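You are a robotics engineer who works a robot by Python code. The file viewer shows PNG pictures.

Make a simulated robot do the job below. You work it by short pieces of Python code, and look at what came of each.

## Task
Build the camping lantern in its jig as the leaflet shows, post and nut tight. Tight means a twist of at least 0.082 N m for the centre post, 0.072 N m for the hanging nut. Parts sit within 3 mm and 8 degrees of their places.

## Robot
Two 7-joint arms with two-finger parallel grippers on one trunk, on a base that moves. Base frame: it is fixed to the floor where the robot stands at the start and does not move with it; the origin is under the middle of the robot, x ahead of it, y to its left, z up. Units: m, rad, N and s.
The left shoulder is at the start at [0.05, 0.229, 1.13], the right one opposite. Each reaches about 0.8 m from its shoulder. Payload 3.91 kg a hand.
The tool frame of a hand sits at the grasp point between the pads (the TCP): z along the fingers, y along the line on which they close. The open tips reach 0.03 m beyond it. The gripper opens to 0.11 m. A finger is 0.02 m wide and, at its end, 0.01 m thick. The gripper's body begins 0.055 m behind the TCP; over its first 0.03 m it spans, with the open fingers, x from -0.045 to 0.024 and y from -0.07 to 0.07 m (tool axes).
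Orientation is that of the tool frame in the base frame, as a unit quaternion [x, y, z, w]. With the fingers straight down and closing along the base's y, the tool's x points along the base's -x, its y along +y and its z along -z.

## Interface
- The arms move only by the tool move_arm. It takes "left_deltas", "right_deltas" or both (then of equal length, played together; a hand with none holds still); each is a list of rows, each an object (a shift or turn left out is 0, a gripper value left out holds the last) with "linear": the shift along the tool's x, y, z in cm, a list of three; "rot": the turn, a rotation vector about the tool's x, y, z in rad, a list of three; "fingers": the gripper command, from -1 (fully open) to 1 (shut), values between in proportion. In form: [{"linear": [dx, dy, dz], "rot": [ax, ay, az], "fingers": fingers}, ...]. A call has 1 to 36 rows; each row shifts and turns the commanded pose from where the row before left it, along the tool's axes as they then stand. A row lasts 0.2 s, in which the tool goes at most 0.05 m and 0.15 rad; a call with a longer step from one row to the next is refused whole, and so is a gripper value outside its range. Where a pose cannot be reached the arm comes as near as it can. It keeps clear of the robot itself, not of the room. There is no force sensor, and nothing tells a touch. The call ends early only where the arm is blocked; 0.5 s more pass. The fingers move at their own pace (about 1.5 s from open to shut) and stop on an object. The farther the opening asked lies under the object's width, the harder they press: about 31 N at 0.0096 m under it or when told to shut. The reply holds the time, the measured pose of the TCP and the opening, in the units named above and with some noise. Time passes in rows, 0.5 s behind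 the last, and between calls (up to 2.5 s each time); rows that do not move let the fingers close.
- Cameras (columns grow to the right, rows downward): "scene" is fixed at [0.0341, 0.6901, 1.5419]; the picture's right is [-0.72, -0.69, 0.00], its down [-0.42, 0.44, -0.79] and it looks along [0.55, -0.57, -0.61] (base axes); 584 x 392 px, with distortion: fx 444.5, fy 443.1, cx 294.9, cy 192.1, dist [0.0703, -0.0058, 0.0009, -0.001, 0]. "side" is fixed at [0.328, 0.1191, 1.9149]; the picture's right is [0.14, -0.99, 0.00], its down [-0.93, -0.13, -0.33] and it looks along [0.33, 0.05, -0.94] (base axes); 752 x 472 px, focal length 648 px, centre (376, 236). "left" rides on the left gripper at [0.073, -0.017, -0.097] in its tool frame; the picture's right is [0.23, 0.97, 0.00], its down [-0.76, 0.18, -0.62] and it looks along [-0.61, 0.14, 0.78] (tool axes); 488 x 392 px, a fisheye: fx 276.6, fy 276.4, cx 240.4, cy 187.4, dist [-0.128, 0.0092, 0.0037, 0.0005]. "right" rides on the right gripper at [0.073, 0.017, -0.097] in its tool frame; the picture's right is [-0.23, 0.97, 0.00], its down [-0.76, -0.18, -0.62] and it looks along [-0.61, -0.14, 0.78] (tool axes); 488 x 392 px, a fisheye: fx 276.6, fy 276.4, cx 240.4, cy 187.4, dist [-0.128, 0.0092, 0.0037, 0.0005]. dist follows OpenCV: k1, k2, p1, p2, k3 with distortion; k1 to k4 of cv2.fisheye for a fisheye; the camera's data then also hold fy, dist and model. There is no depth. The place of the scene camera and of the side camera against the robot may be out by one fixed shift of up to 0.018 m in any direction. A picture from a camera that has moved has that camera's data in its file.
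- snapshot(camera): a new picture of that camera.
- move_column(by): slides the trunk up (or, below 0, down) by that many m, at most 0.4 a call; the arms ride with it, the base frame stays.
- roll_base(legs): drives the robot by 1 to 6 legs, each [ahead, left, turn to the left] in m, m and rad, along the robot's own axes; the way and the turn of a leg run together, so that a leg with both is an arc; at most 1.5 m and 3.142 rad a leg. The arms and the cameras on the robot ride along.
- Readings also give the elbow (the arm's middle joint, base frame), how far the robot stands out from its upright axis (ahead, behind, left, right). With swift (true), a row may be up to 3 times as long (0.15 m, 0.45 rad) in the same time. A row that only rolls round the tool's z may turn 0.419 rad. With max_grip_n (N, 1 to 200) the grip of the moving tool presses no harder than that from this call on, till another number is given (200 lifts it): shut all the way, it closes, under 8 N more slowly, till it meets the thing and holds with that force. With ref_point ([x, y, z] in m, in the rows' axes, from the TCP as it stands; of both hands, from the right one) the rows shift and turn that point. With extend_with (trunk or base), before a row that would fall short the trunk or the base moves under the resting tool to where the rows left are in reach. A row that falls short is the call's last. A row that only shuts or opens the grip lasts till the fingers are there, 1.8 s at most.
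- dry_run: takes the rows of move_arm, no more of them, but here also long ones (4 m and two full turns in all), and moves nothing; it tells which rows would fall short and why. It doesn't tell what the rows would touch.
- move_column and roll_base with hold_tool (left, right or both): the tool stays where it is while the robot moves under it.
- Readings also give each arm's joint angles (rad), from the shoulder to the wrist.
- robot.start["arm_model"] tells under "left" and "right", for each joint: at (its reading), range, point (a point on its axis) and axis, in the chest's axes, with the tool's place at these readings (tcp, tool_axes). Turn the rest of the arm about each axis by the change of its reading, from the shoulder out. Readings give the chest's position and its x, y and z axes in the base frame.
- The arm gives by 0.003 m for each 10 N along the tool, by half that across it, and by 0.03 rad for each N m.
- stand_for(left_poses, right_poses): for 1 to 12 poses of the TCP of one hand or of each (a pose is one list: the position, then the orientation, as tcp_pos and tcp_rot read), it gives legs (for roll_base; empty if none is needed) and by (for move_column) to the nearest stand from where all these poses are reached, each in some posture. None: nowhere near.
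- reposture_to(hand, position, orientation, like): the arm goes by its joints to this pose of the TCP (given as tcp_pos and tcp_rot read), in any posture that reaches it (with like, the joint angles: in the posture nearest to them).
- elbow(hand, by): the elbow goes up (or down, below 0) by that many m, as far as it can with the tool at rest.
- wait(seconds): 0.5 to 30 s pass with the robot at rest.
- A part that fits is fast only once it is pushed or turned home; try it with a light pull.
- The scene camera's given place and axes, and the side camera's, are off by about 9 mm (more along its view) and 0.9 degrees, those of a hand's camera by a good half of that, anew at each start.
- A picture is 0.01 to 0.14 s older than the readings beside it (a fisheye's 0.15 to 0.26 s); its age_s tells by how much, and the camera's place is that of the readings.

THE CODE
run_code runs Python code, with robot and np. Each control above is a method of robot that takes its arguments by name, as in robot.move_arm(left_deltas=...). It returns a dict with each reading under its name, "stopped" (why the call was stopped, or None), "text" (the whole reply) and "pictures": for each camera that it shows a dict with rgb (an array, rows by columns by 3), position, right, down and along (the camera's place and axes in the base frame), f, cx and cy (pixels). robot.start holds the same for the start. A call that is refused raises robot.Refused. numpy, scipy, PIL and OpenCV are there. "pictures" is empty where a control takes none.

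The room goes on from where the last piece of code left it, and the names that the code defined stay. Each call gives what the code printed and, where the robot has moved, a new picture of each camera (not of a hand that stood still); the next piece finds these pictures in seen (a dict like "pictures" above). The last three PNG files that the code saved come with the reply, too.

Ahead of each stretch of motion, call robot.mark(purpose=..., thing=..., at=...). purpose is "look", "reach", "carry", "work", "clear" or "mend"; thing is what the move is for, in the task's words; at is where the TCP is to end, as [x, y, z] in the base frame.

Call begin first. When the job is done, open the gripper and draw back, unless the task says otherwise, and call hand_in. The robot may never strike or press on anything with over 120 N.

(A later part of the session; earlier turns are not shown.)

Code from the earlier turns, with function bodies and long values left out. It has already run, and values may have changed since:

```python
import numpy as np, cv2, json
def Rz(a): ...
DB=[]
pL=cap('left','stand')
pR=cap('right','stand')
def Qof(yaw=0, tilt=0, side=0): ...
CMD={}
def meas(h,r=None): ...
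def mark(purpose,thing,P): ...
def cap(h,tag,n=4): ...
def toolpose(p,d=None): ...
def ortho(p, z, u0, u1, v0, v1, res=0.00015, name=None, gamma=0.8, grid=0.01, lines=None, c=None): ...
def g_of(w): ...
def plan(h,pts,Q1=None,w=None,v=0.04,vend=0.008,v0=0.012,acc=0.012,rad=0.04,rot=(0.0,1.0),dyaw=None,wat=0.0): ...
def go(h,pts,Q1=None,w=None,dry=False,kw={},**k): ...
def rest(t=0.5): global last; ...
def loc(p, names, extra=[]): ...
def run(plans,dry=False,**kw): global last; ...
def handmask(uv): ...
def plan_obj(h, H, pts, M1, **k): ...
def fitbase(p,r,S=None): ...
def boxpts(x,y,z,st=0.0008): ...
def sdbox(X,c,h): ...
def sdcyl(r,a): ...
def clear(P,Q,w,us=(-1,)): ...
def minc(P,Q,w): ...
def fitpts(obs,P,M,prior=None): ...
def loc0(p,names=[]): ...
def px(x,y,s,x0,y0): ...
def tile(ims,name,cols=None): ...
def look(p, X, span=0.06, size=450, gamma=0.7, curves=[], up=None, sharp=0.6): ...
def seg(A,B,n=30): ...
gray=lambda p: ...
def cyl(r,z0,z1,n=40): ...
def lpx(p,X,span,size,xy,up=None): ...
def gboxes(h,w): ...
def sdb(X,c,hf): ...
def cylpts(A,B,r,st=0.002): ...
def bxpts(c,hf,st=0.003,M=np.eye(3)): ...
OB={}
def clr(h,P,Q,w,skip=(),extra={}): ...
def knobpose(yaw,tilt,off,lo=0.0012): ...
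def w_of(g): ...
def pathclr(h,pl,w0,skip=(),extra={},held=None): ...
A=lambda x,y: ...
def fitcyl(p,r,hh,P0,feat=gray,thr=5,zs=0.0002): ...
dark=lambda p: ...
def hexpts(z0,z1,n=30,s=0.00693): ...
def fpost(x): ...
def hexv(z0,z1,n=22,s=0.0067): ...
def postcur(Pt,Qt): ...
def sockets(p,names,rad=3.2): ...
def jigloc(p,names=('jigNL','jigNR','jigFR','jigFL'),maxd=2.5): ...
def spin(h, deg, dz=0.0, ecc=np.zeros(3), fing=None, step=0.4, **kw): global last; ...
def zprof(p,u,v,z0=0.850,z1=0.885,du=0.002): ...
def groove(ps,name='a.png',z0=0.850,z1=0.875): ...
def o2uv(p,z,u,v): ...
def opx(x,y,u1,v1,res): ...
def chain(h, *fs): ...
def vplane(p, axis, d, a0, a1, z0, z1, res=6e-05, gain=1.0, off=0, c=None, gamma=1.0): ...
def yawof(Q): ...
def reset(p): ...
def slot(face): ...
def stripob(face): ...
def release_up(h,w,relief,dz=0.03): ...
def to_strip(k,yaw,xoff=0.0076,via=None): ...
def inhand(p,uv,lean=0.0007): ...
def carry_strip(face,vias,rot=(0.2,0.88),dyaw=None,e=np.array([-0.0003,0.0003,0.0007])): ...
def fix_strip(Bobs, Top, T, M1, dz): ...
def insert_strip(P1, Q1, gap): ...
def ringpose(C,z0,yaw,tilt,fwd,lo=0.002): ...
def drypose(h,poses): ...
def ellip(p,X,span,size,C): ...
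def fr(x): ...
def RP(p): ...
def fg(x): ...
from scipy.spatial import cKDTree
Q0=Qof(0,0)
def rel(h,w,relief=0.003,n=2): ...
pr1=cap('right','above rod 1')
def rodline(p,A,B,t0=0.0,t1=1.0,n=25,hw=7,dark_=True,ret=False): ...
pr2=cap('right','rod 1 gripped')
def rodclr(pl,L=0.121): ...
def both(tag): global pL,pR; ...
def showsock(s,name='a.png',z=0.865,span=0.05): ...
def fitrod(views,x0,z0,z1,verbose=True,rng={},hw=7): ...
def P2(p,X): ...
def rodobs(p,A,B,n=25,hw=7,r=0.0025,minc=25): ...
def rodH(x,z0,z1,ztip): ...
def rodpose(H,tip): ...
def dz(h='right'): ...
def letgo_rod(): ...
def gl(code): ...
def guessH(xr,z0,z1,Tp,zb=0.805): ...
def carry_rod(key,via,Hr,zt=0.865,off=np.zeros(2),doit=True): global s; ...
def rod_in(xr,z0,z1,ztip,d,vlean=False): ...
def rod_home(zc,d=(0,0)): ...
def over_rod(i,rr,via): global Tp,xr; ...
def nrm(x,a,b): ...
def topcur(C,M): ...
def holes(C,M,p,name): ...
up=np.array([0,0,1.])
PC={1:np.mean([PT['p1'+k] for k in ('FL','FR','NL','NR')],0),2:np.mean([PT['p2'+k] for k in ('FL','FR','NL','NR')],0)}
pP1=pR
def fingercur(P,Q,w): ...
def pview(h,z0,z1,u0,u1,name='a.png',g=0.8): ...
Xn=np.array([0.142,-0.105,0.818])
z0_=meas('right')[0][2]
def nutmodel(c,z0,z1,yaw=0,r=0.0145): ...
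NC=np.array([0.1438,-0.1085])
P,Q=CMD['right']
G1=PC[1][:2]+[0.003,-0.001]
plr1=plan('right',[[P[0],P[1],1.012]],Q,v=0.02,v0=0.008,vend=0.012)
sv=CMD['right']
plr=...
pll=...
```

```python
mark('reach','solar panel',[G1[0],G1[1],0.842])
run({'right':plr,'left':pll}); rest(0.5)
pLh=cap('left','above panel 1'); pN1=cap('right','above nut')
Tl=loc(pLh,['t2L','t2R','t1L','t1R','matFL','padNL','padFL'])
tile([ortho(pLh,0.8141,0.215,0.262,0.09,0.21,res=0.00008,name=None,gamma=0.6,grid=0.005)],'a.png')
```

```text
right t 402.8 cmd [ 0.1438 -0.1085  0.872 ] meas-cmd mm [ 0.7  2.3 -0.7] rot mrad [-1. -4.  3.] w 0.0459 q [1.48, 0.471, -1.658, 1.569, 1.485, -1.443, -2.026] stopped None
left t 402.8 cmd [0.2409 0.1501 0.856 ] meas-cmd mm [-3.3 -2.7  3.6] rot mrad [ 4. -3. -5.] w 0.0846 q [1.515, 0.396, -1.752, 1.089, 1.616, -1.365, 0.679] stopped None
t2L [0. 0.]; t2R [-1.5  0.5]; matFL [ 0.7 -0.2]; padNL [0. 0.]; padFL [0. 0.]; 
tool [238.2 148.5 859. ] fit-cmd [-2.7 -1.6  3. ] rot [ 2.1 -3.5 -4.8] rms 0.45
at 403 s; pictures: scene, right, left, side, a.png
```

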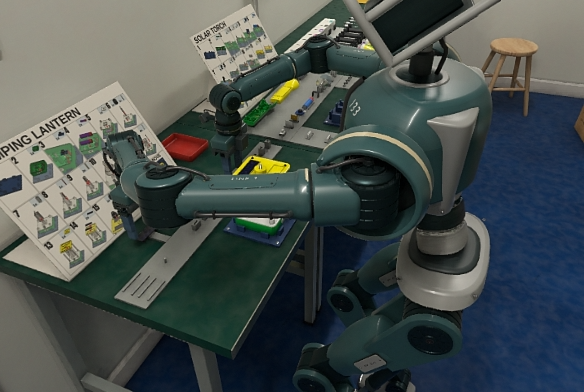

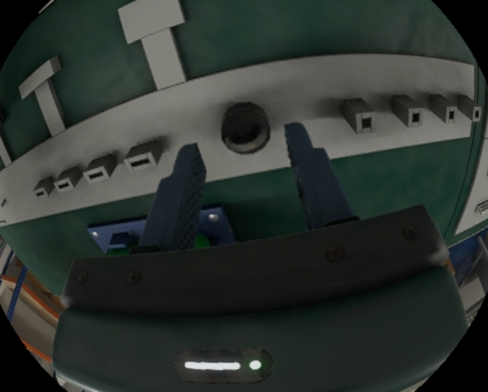

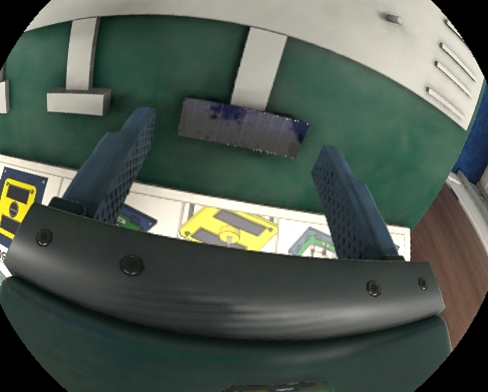

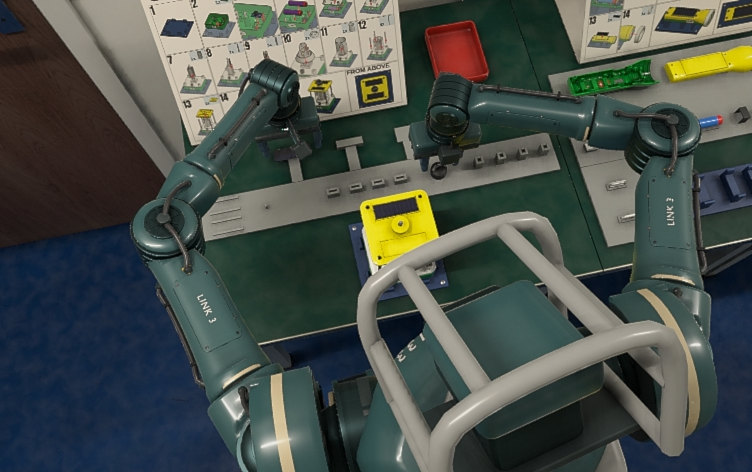

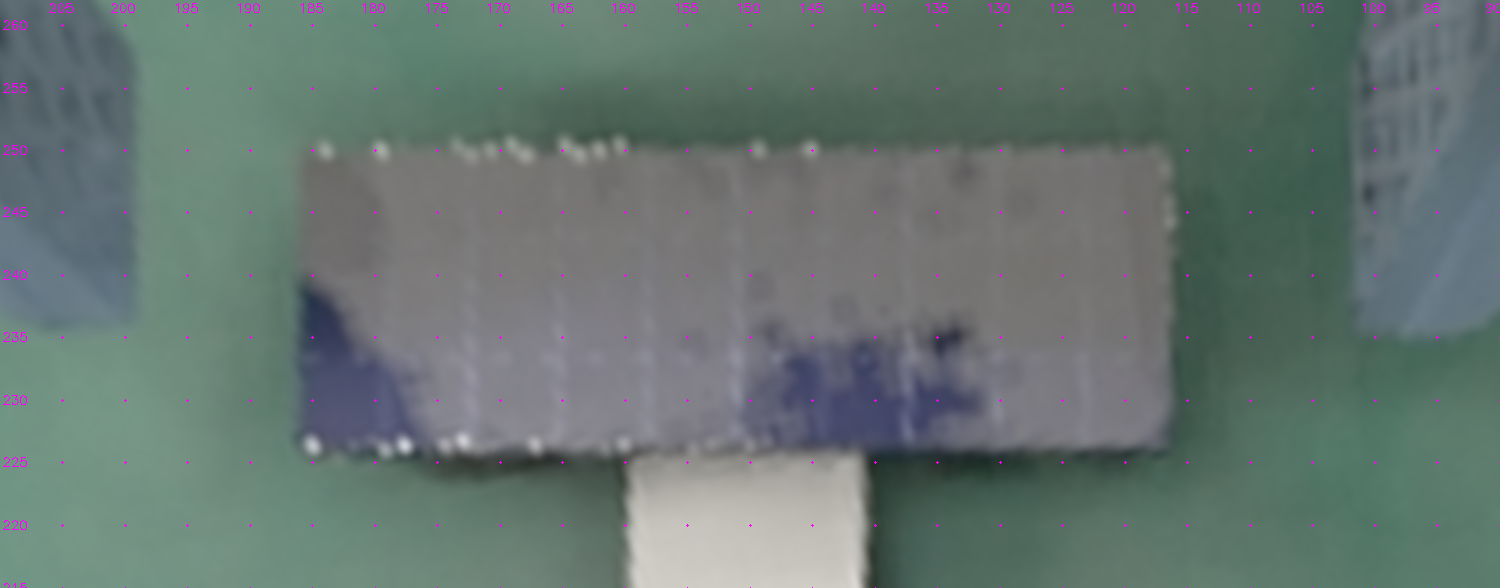

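```python
go('left',[[0.2435,0.1523,0.8402]],Rz(0.004)@Q0,v=0.008,vend=0.003); rest(0.5)
pLh=cap('left','at panel 1')
Tl=loc(pLh,['t2L','t2R','matFL'])
tile([ortho(pLh,0.8141,0.215,0.262,0.09,0.21,res=0.00008,name=None,gamma=0.6,grid=0.005)],'a.png')
```

```text
left t 404.3 cmd [0.2435 0.1523 0.8402] meas-cmd mm [-2.4 -2.6  3. ] rot mrad [ 2. -2.  1.] w 0.0846 q [1.494, 0.379, -1.78, 1.049, 1.625, -1.328, 0.667] stopped None
t2L [-0.  0.]; t2R [0. 0.]; matFL [1.2 0.7]; 
tool [241.8 150.2 842.9] fit-cmd [-1.7 -2.1  2.7] rot [ 1.6 -3.2  1.6] rms 0.27
at 405 s; pictures: scene, left, side, a.png
```

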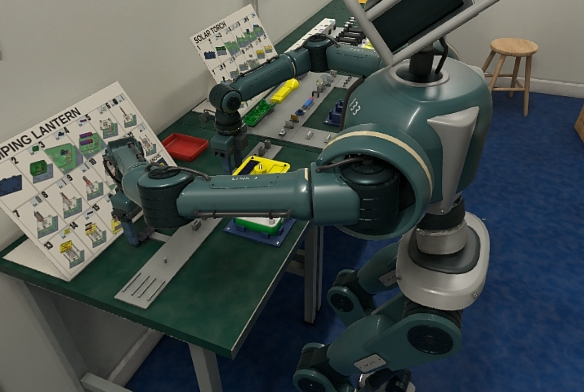

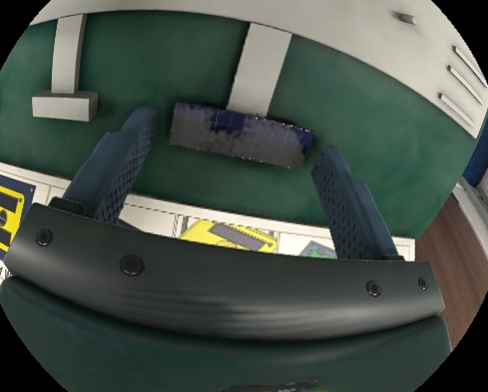

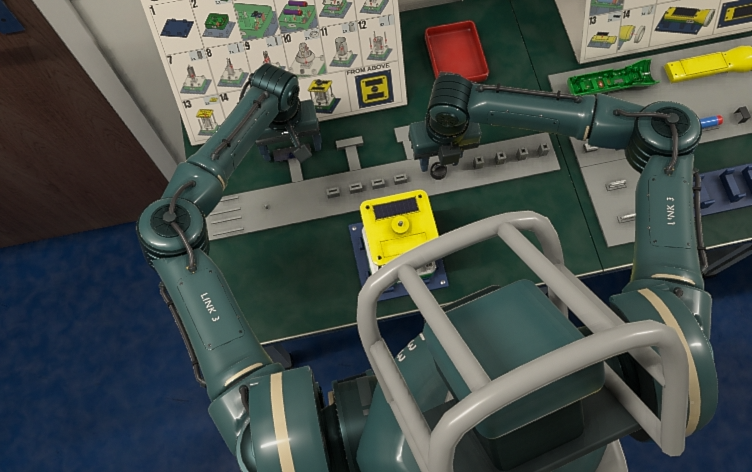

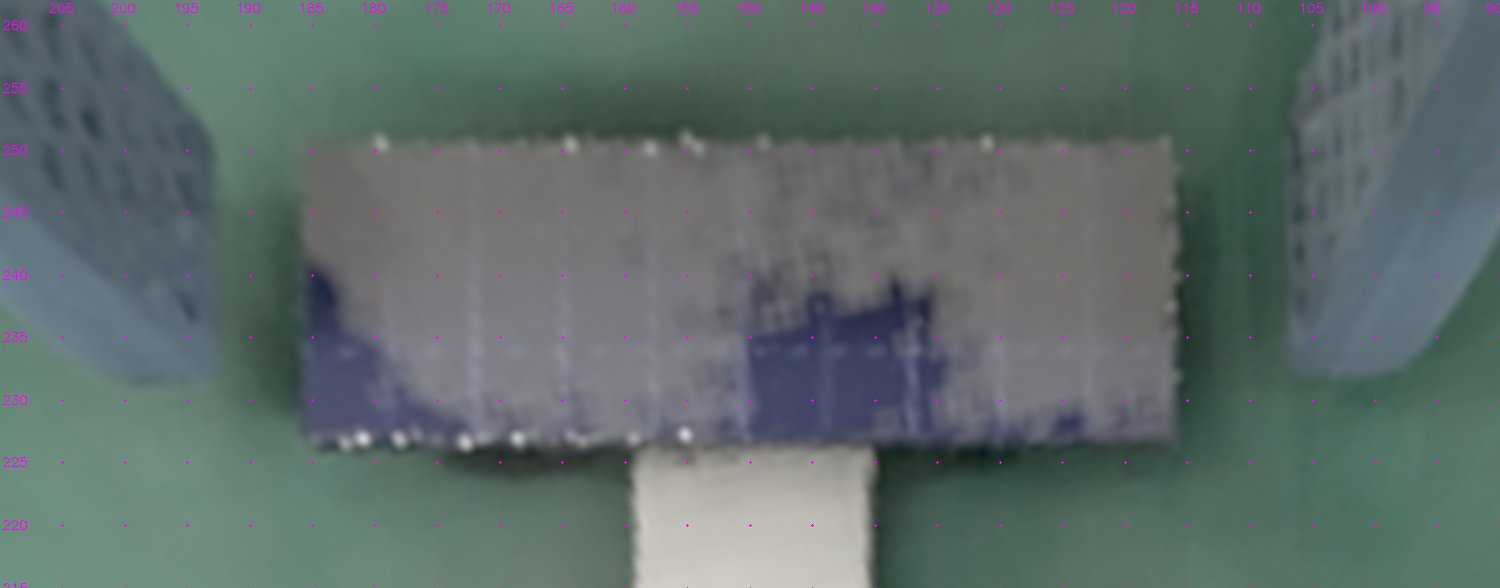

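```python
P,Q=CMD['left']; P1=P+[0.0,0.0006,-0.0012]
run({'left':([(P1,Q),(P1,Q)],[g_of(0.078),1.0])},max_grip_n=10); rest(0.5)
pLh=cap('left','panel 1 gripped')
Tl=loc(pLh,['t2L','t2R','matFL'])
tile([ortho(pLh,0.8141,0.215,0.262,0.09,0.21,res=0.00008,name=None,gamma=0.6,grid=0.005)],'a.png')
```

```text
left t 406.2 cmd [0.2435 0.1529 0.839 ] meas-cmd mm [-1.8 -3.3  2.6] rot mrad [ 2. -2.  1.] w 0.0697 q [1.492, 0.377, -1.78, 1.047, 1.623, -1.326, 0.665] stopped None
t2L [0. 0.]; t2R [0. 0.]; matFL [ 0.2 -0.1]; 
tool [241.8 150.3 841.5] fit-cmd [-1.7 -2.6  2.5] rot [ 2.2 -2.   2.1] rms 0.06
at 407 s; pictures: scene, left, side, a.png
```

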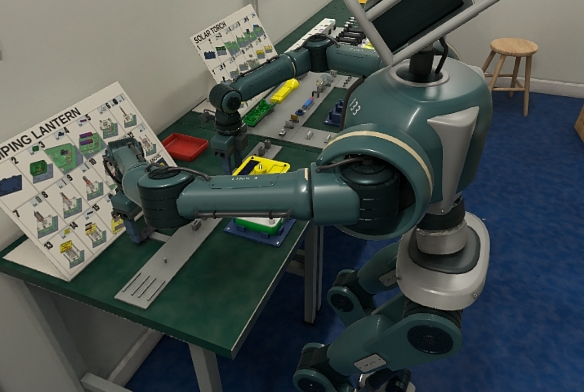

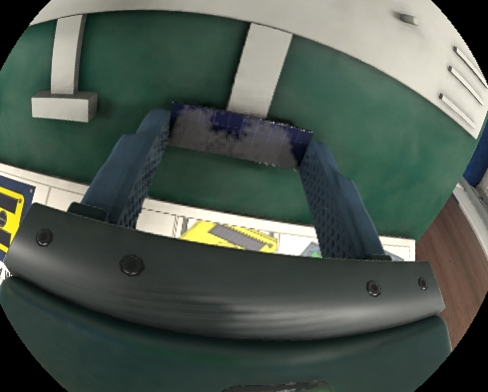

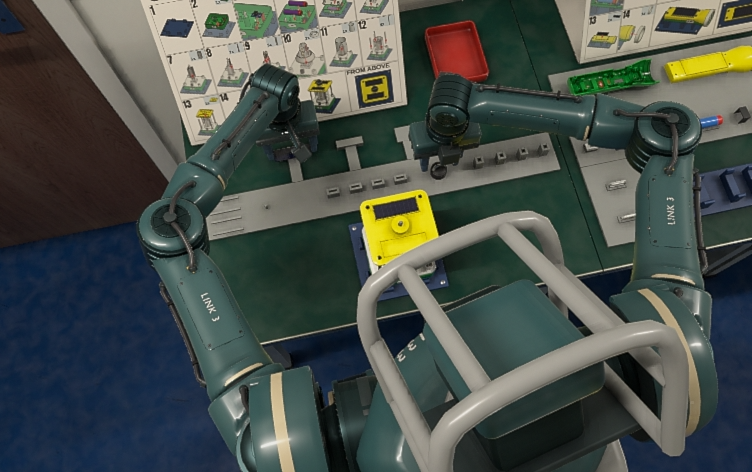

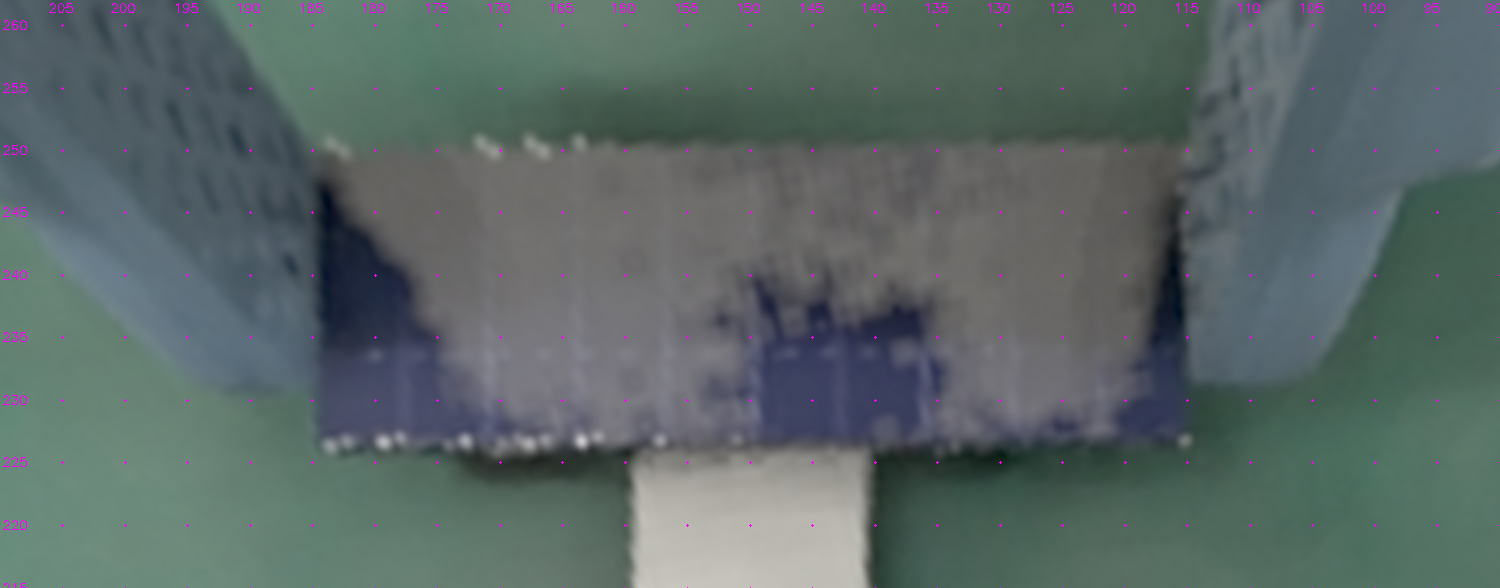

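```python
Cp=np.array([0.2384,0.14985,0.8138]); Mp=Rz(np.radians(0.2))
Hp=(Tl[1].T@(Cp-Tl[0]),Tl[1].T@Mp); print(Hp[0])
M1=Rz(np.radians(0.45)); k_=np.array([-0.0290,0.0005])
pl=plan_obj('left',Hp,[Cp+[0,0,0.04],[0.19,0.15,0.955],[0.04,0.125,0.985],[-0.03,0.05,0.985],[k_[0],k_[1]+0.002,0.977],[k_[0],k_[1],0.9615]],M1,v=0.035,v0=0.005,vend=0.005,rad=0.025)
ps=[P_+Q_@Hp[0] for P_,Q_ in pl[0]]
PPc=np.array([[a,b,-0.002] for a in np.linspace(-0.012,0.012,7) for b in np.linspace(-0.035,0.035,15)])
T_=cKDTree(np.vstack([OB[k] for k in ('post','top','boss','rFR','rNR','rFL','rNL')]))
print(np.round(ps,3)); dmin=min(T_.query(PPc+a+(b-a)*t)[0].min() for a,b in zip(ps[:-1],ps[1:]) for t in np.linspace(0,1,5)); print(dmin)
pc=pathclr('left',pl,0.0695); print(pc)
print(run({'left':pl},dry=True))
```

```text
[ 0.0035 -0.0005  0.0277]
[[ 0.24   0.152  0.822]
 [ 0.238  0.151  0.843]
 [ 0.229  0.15   0.873]
 [ 0.215  0.15   0.903]
 [ 0.2    0.15   0.934]
 [ 0.176  0.148  0.957]
 [ 0.144  0.142  0.964]
 [ 0.112  0.137  0.971]
 [ 0.079  0.132  0.977]
 [ 0.047  0.124  0.983]
 [ 0.02   0.104  0.985]
 [-0.003  0.079  0.985]
 [-0.023  0.053  0.984]
 [-0.029  0.023  0.98 ]
 [-0.029  0.004  0.971]
 [-0.029  0.     0.962]]
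0.005247856705360778
[(6.7, 'rNL', 'tip', [-0.026, 0.001, 0.989]), (6.8, 'top', 'tip', [-0.026, 0.001, 0.989]), (7.1, 'rNR', 'tip', [-0.026, 0.001, 0.989]), (12.1, 'globe', 'tip', [-0.026, 0.001, 0.989])]
16 rows every row is in reach
None
at 407 s; pictures: scene, side
```

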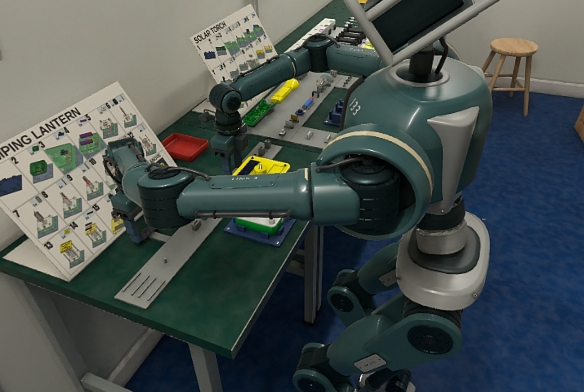

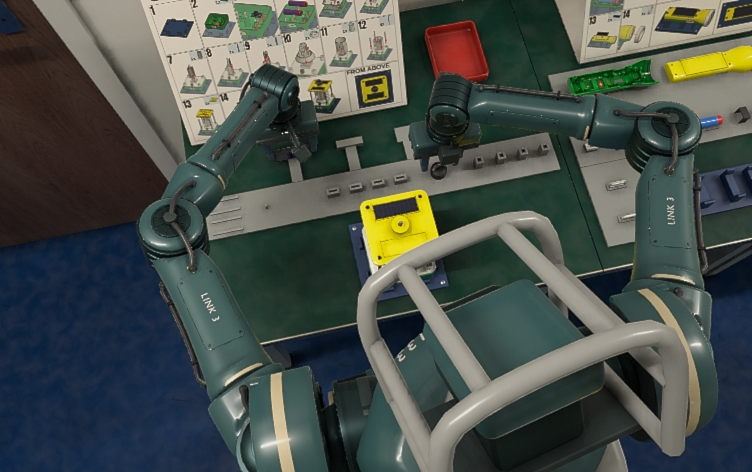

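```python
mark('carry','solar panel',[k_[0]+0.0035,k_[1],0.984])
run({'left':pl}); rest(0.5)
pLh=cap('left','panel over near pocket')
try: Tl=jigloc(pLh,('jigNL','jigNR'))
except Exception as e: print(e); Tl=toolpose(pLh)
print(Tl[0]+Tl[1]@Hp[0]); zp=(Tl[0]+Tl[1]@Hp[0])[2]
tile([ortho(pLh,0.9530,-0.06,0.065,-0.062,0.063,res=0.00016,name=None,gamma=1.0,grid=0.01),ortho(pLh,zp,-0.06,0.065,-0.062,0.063,res=0.00016,name=None,gamma=1.0,grid=0.01)],'a.png')
```

```text
left t 410.4 cmd [-0.0256  0.001   0.9892] meas-cmd mm [-1.6 -1.6  1.5] rot mrad [ 2.  1. -6.] w 0.0696 q [1.845, 0.33, -1.651, 2.068, 1.803, -1.461, 1.71] stopped None
jigNL [0.2 0.3]; jigNR [1.  0.6]; 
tool [-26.9  -0.6 990.2] fit-cmd [-1.3 -1.6  1. ] rot [-1.   0.4 -4.9] rms 0.25
[-0.0304 -0.0011  0.9625]
at 411 s; pictures: scene, left, side, a.png
```

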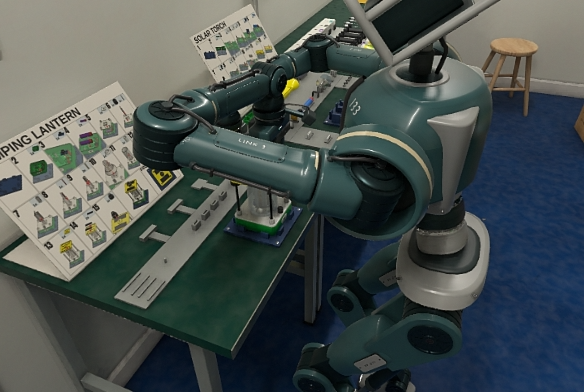

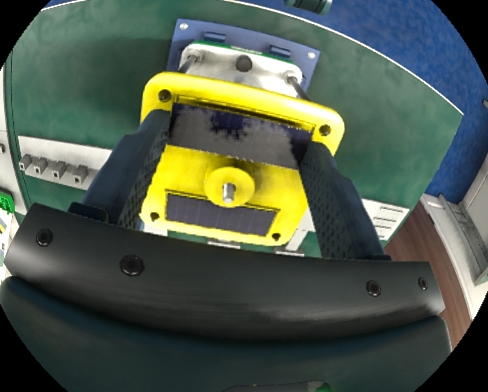

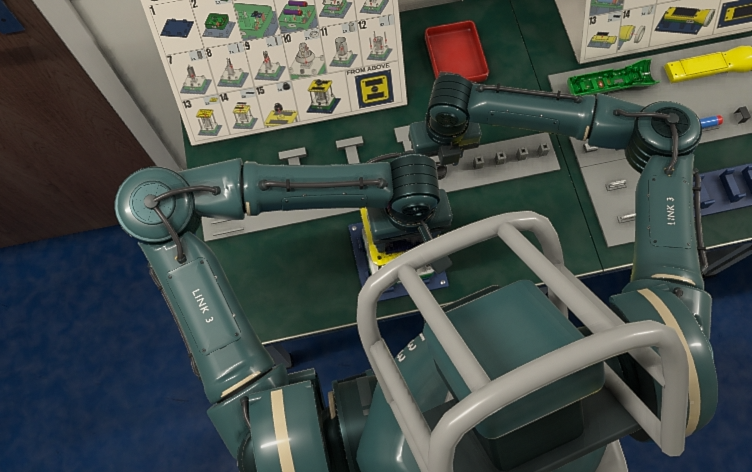

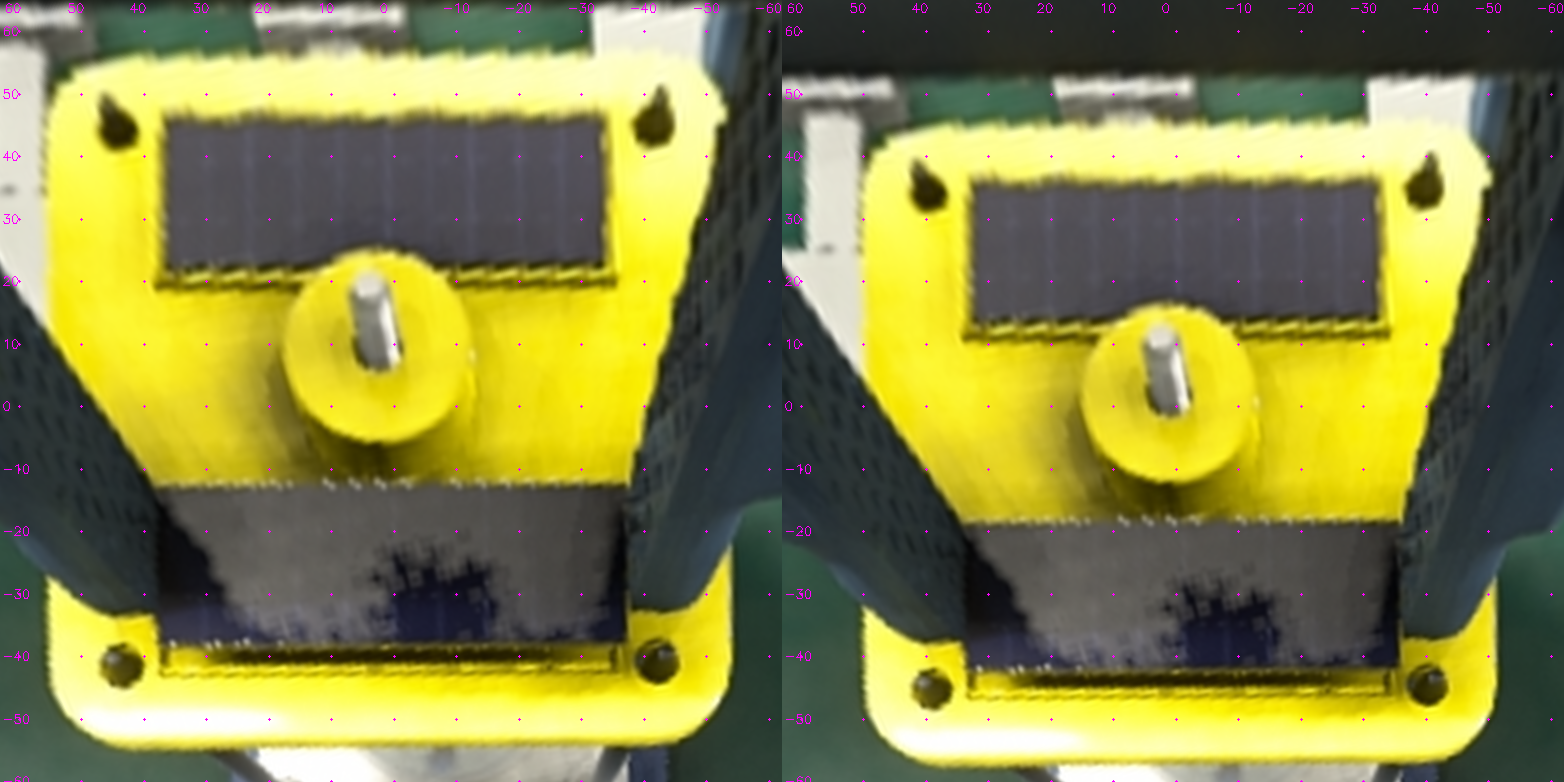

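```python
P,Q=CMD['left']
go('left',[P+[0.0010,0.0019,-0.0048]],None,v=0.002,v0=0.002,vend=0.0015); rest(0.5)
pLh=cap('left','panel at near pocket')
try: Tl=jigloc(pLh,('jigNL','jigNR'))
except Exception as e: print(e); Tl=toolpose(pLh)
print(Tl[0]+Tl[1]@Hp[0]); zp=(Tl[0]+Tl[1]@Hp[0])[2]
tile([ortho(pLh,0.9526,-0.05,-0.01,-0.05,0.05,res=0.000065,name=None,gamma=1.3,grid=0.005),ortho(pLh,zp,-0.05,-0.01,-0.05,0.05,res=0.000065,name=None,gamma=0.9,grid=0.005)],'a.png',1)
```

```text
left t 411.8 cmd [-0.0246  0.0029  0.9844] meas-cmd mm [-2.4 -1.5  2.8] rot mrad [-1. -0. -6.] w 0.0696 q [1.838, 0.335, -1.66, 2.073, 1.791, -1.454, 1.71] stopped None
jigNR [-0.4  0.6]; 
tool [-26.4   2.4 985.7] fit-cmd [-1.8 -0.4  1.3] rot [ 0.7  0.2 -4.3] rms 0.12
[-0.0298  0.002   0.958 ]
at 412 s; pictures: scene, left, side, a.png
```

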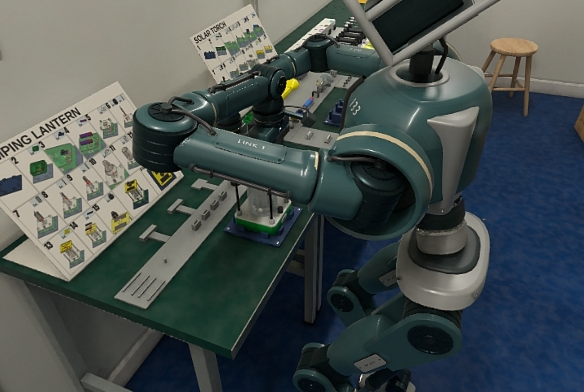

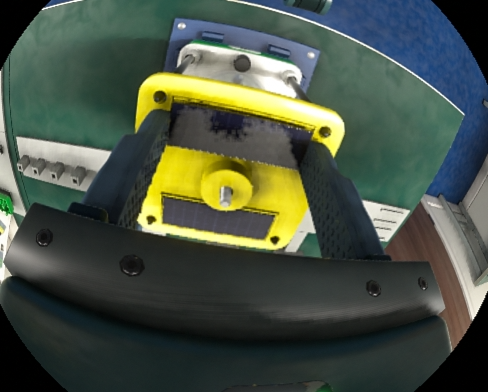

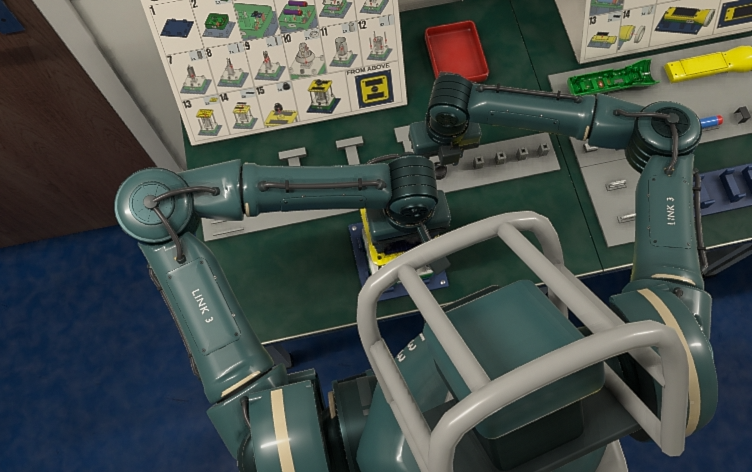

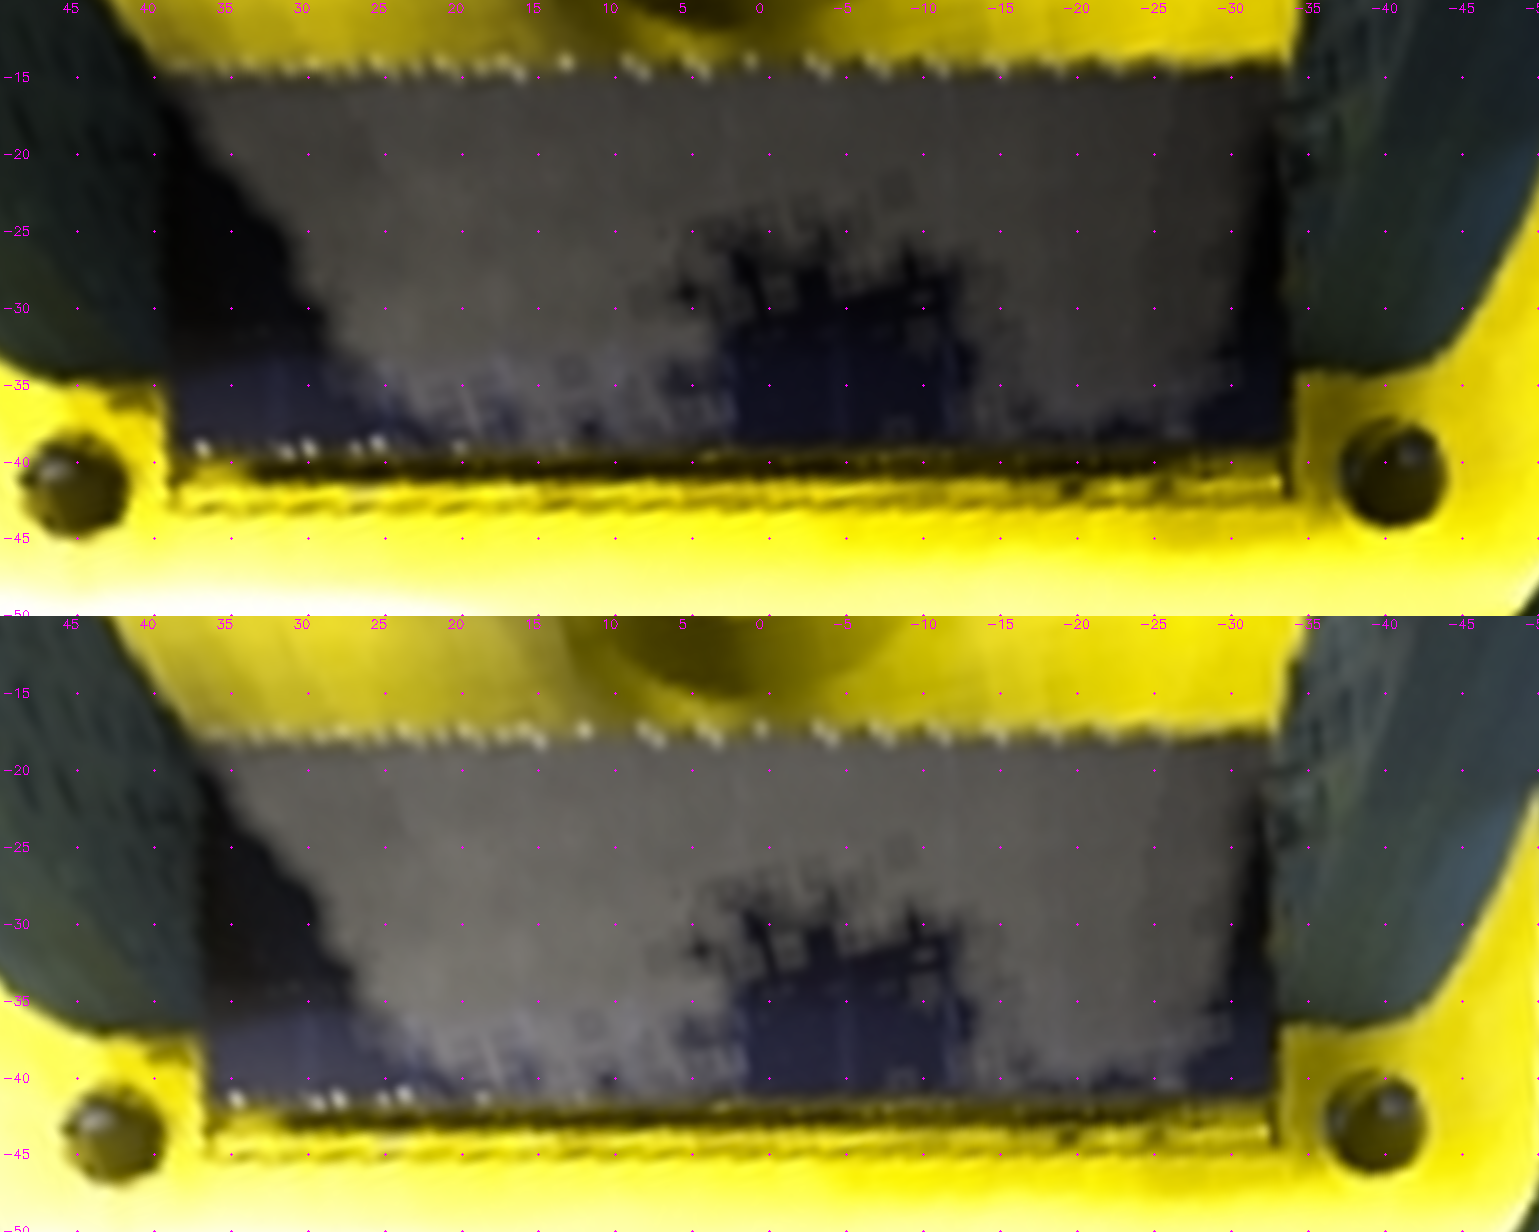

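```python
P,Q=CMD['left']
run({'left':([(P+[0.0008,0.0005,-0.0006],Q),(P+[0.0008,0.0005,-0.0016],Q),(P+[0.0008,0.0005,-0.0026],Q)],[None]*3)}); rest(0.5)
pLh=cap('left','panel down near')
try: Tl=jigloc(pLh,('jigNL','jigNR'))
except Exception as e: print(e); Tl=toolpose(pLh)
print(Tl[0]+Tl[1]@Hp[0]); zp=(Tl[0]+Tl[1]@Hp[0])[2]
tile([ortho(pLh,0.9523,-0.05,-0.01,-0.05,0.05,res=0.000065,name=None,gamma=1.3,grid=0.005),ortho(pLh,zp,-0.05,-0.01,-0.05,0.05,res=0.000065,name=None,gamma=0.9,grid=0.005)],'a.png',1)
```

```text
left t 413.0 cmd [-0.0238  0.0034  0.9818] meas-cmd mm [-2.1 -1.4  3.1] rot mrad [-1. -0. -6.] w 0.0696 q [1.833, 0.339, -1.663, 2.073, 1.784, -1.452, 1.707] stopped None
jigNR [ 1.2 -0.1]; 
tool [-25.8   1.6 984.7] fit-cmd [-2.  -1.8  2.9] rot [-1.4 -0.6 -4.2] rms 0.16
[-0.0292  0.0011  0.957 ]
at 413 s; pictures: scene, side, a.png
```

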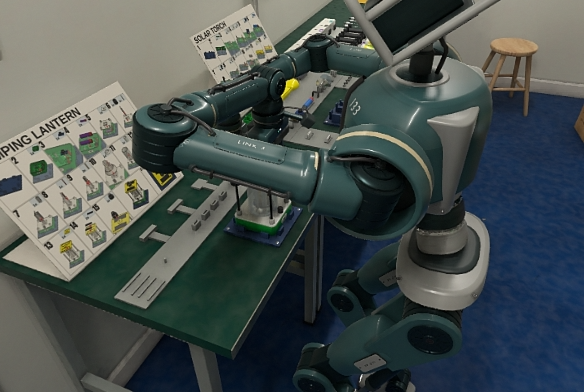

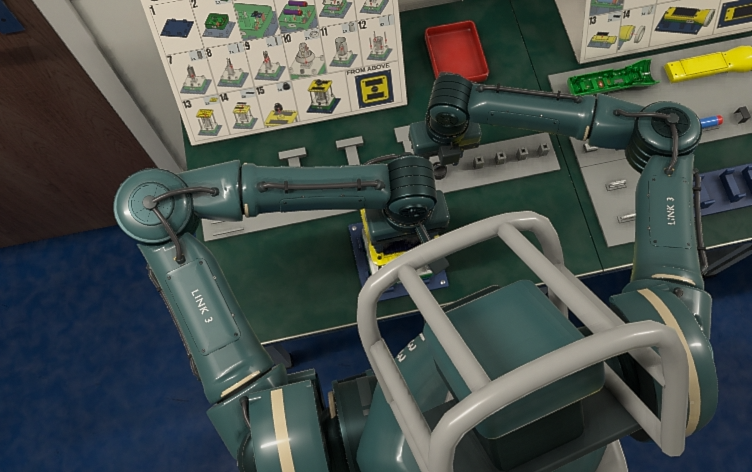

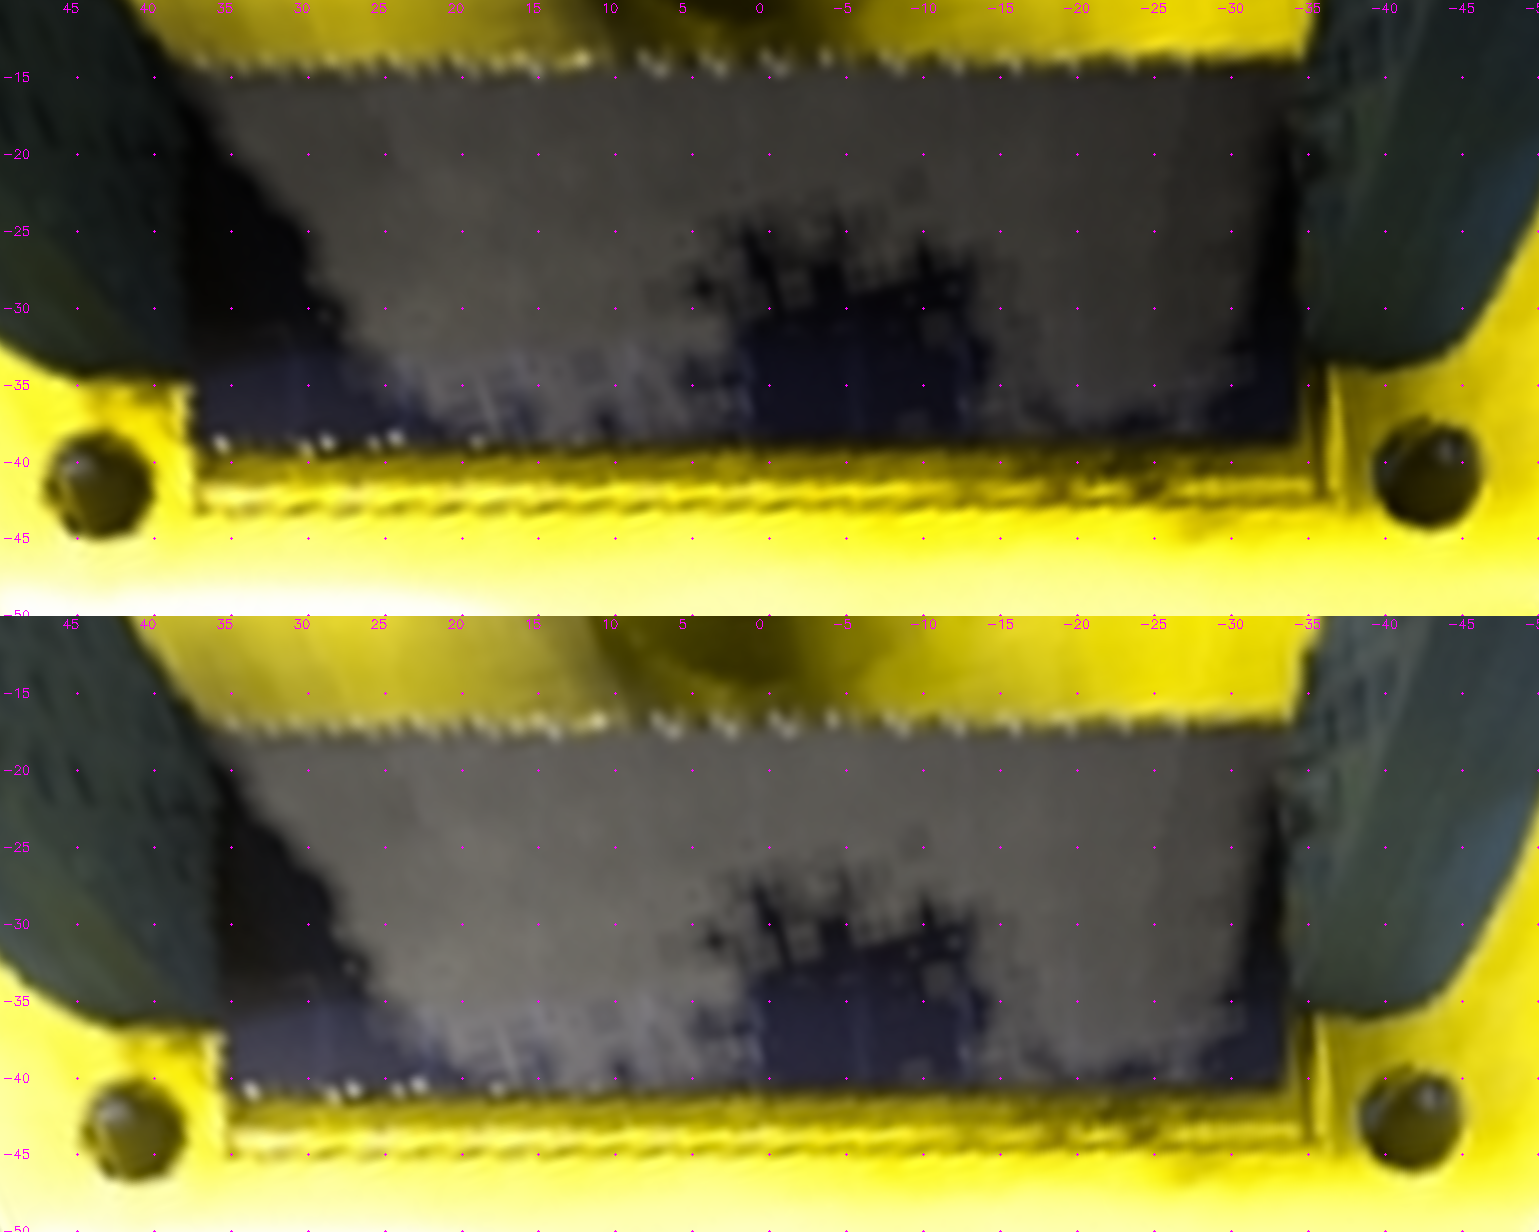

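```python
P,Q=CMD['left']
mark('clear','solar panel',P+[0,0,0.007])
run({'left':([(P+[0,0,0.0003],Q),(P+[0,0,0.0003],Q),(P+[0,0,0.003],Q),(P+[0,0,0.0065],Q)],[g_of(0.0755),g_of(0.0755),None,None])},max_grip_n=200); rest(0.5)
pLh=cap('left','panel 1 released')
try: Tl=jigloc(pLh,('jigNL','jigNR'))
except Exception as e: print(e); Tl=toolpose(pLh)
tile([ortho(pLh,0.9535,-0.05,-0.01,-0.05,0.05,res=0.000065,name=None,gamma=1.3,grid=0.005),ortho(pLh,0.9535,0.012,0.052,-0.05,0.05,res=0.000065,name=None,gamma=1.3,grid=0.005)],'a.png',1)
```

```text
left t 415.0 cmd [-0.0238  0.0034  0.9883] meas-cmd mm [-2.5 -2.1  1.1] rot mrad [ 1. -3.  2.] w 0.0753 q [1.841, 0.339, -1.653, 2.07, 1.798, -1.461, 1.712] stopped None
jigNR [0.2 0.3]; 
tool [-25.3   2.2 989. ] fit-cmd [-1.5 -1.2  0.7] rot [ 0.1 -1.8  3.9] rms 0.08
at 415 s; pictures: scene, left, side, a.png
```

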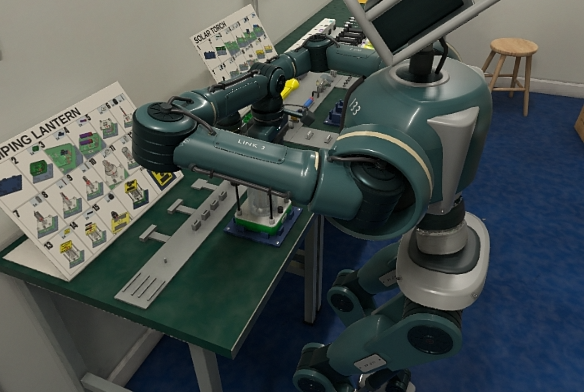

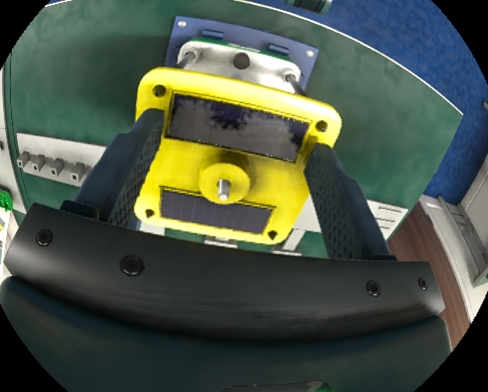

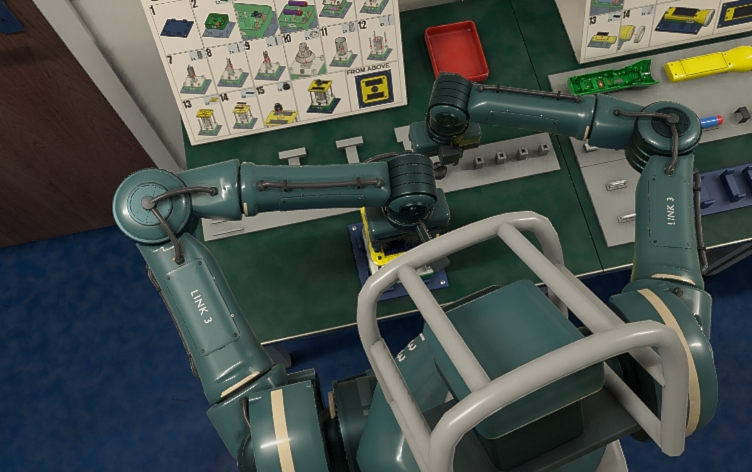

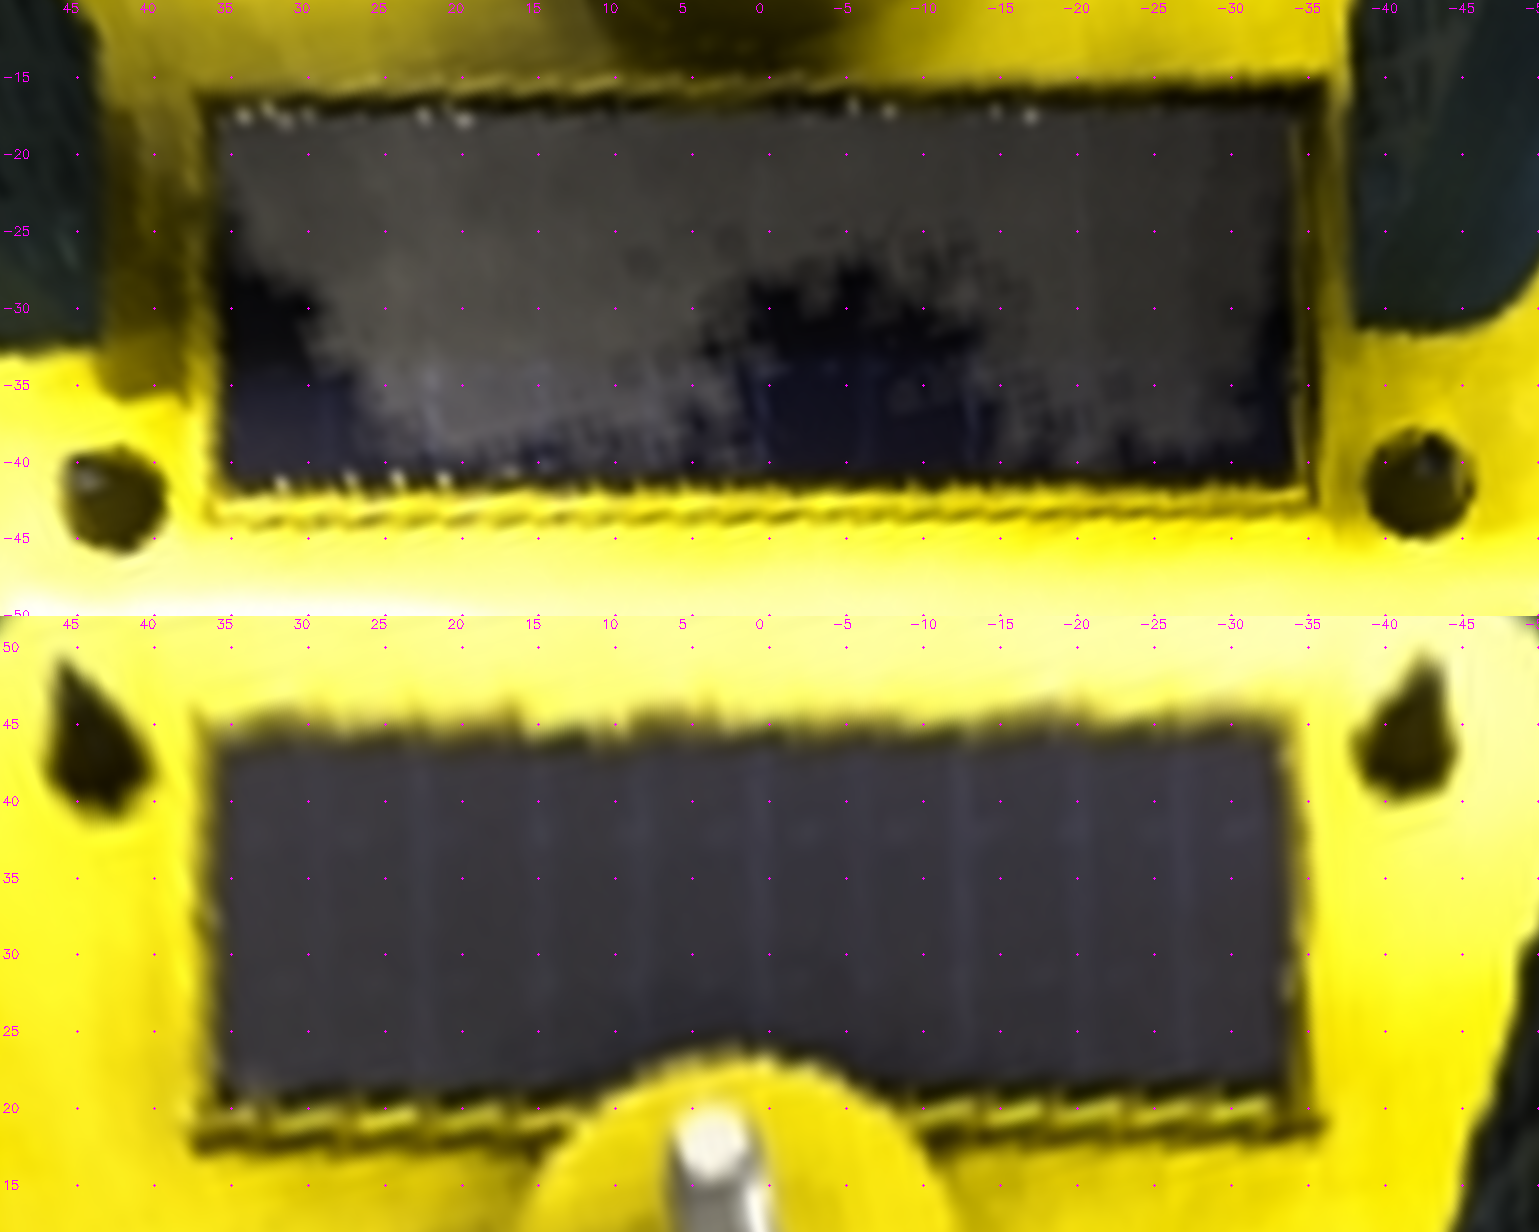

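```python
P,Q=CMD['left']; T=np.array([-0.0275,0.0022,0.9778])
mark('work','solar panel',T)
pl=([(P+(T-P)*[a_,a_,0],Q) for a_ in (0.3,0.6,0.85)]+[(np.array([T[0],T[1],z]),Q) for z in (0.9868,0.984,0.9818,0.9797,0.9778)],[g_of(0.034)]*8)
run({'left':pl}); print(meas('left')[0],dz('left'))
pN1=cap('right','above nut')
Tp=loc(pN1,['jigFR','jigFL','t1L','t1R','padNL','padNR','matFR','t2L','t2R'])
tile([ortho(pN1,0.8215,0.12,0.168,-0.133,-0.085,res=0.00006,name=None,gamma=0.45,grid=0.005),look(pN1,np.array([NC[0],NC[1],0.816]),span=0.05,size=800,gamma=0.45,curves=nutmodel(NC,0.8065,0.8215))],'a.png')
```

```text
left t 417.2 cmd [-0.0275  0.0022  0.9778] meas-cmd mm [-2.6 -1.5  7.2] rot mrad [ 1. -5.  2.] w 0.0338 q [1.833, 0.332, -1.66, 2.082, 1.78, -1.452, 1.731] stopped None
[-0.0301  0.0007  0.985 ] 7.199999999999984
jigFR [-0.6 -1. ]; jigFL [-0.1  0.2]; t1L [0.2 1.6]; t1R [-0.2  1.8]; padNL [0. 0.]; padNR [0. 0.]; matFR [0. 0.]; t2L [0.2 1.2]; t2R [0.1 1.3]; 
tool [ 144.  -107.6  872.6] fit-cmd [0.2 0.9 0.6] rot [-2.2 -3.6 -0.5] rms 0.61
at 417 s; pictures: scene, left, side, a.png
```

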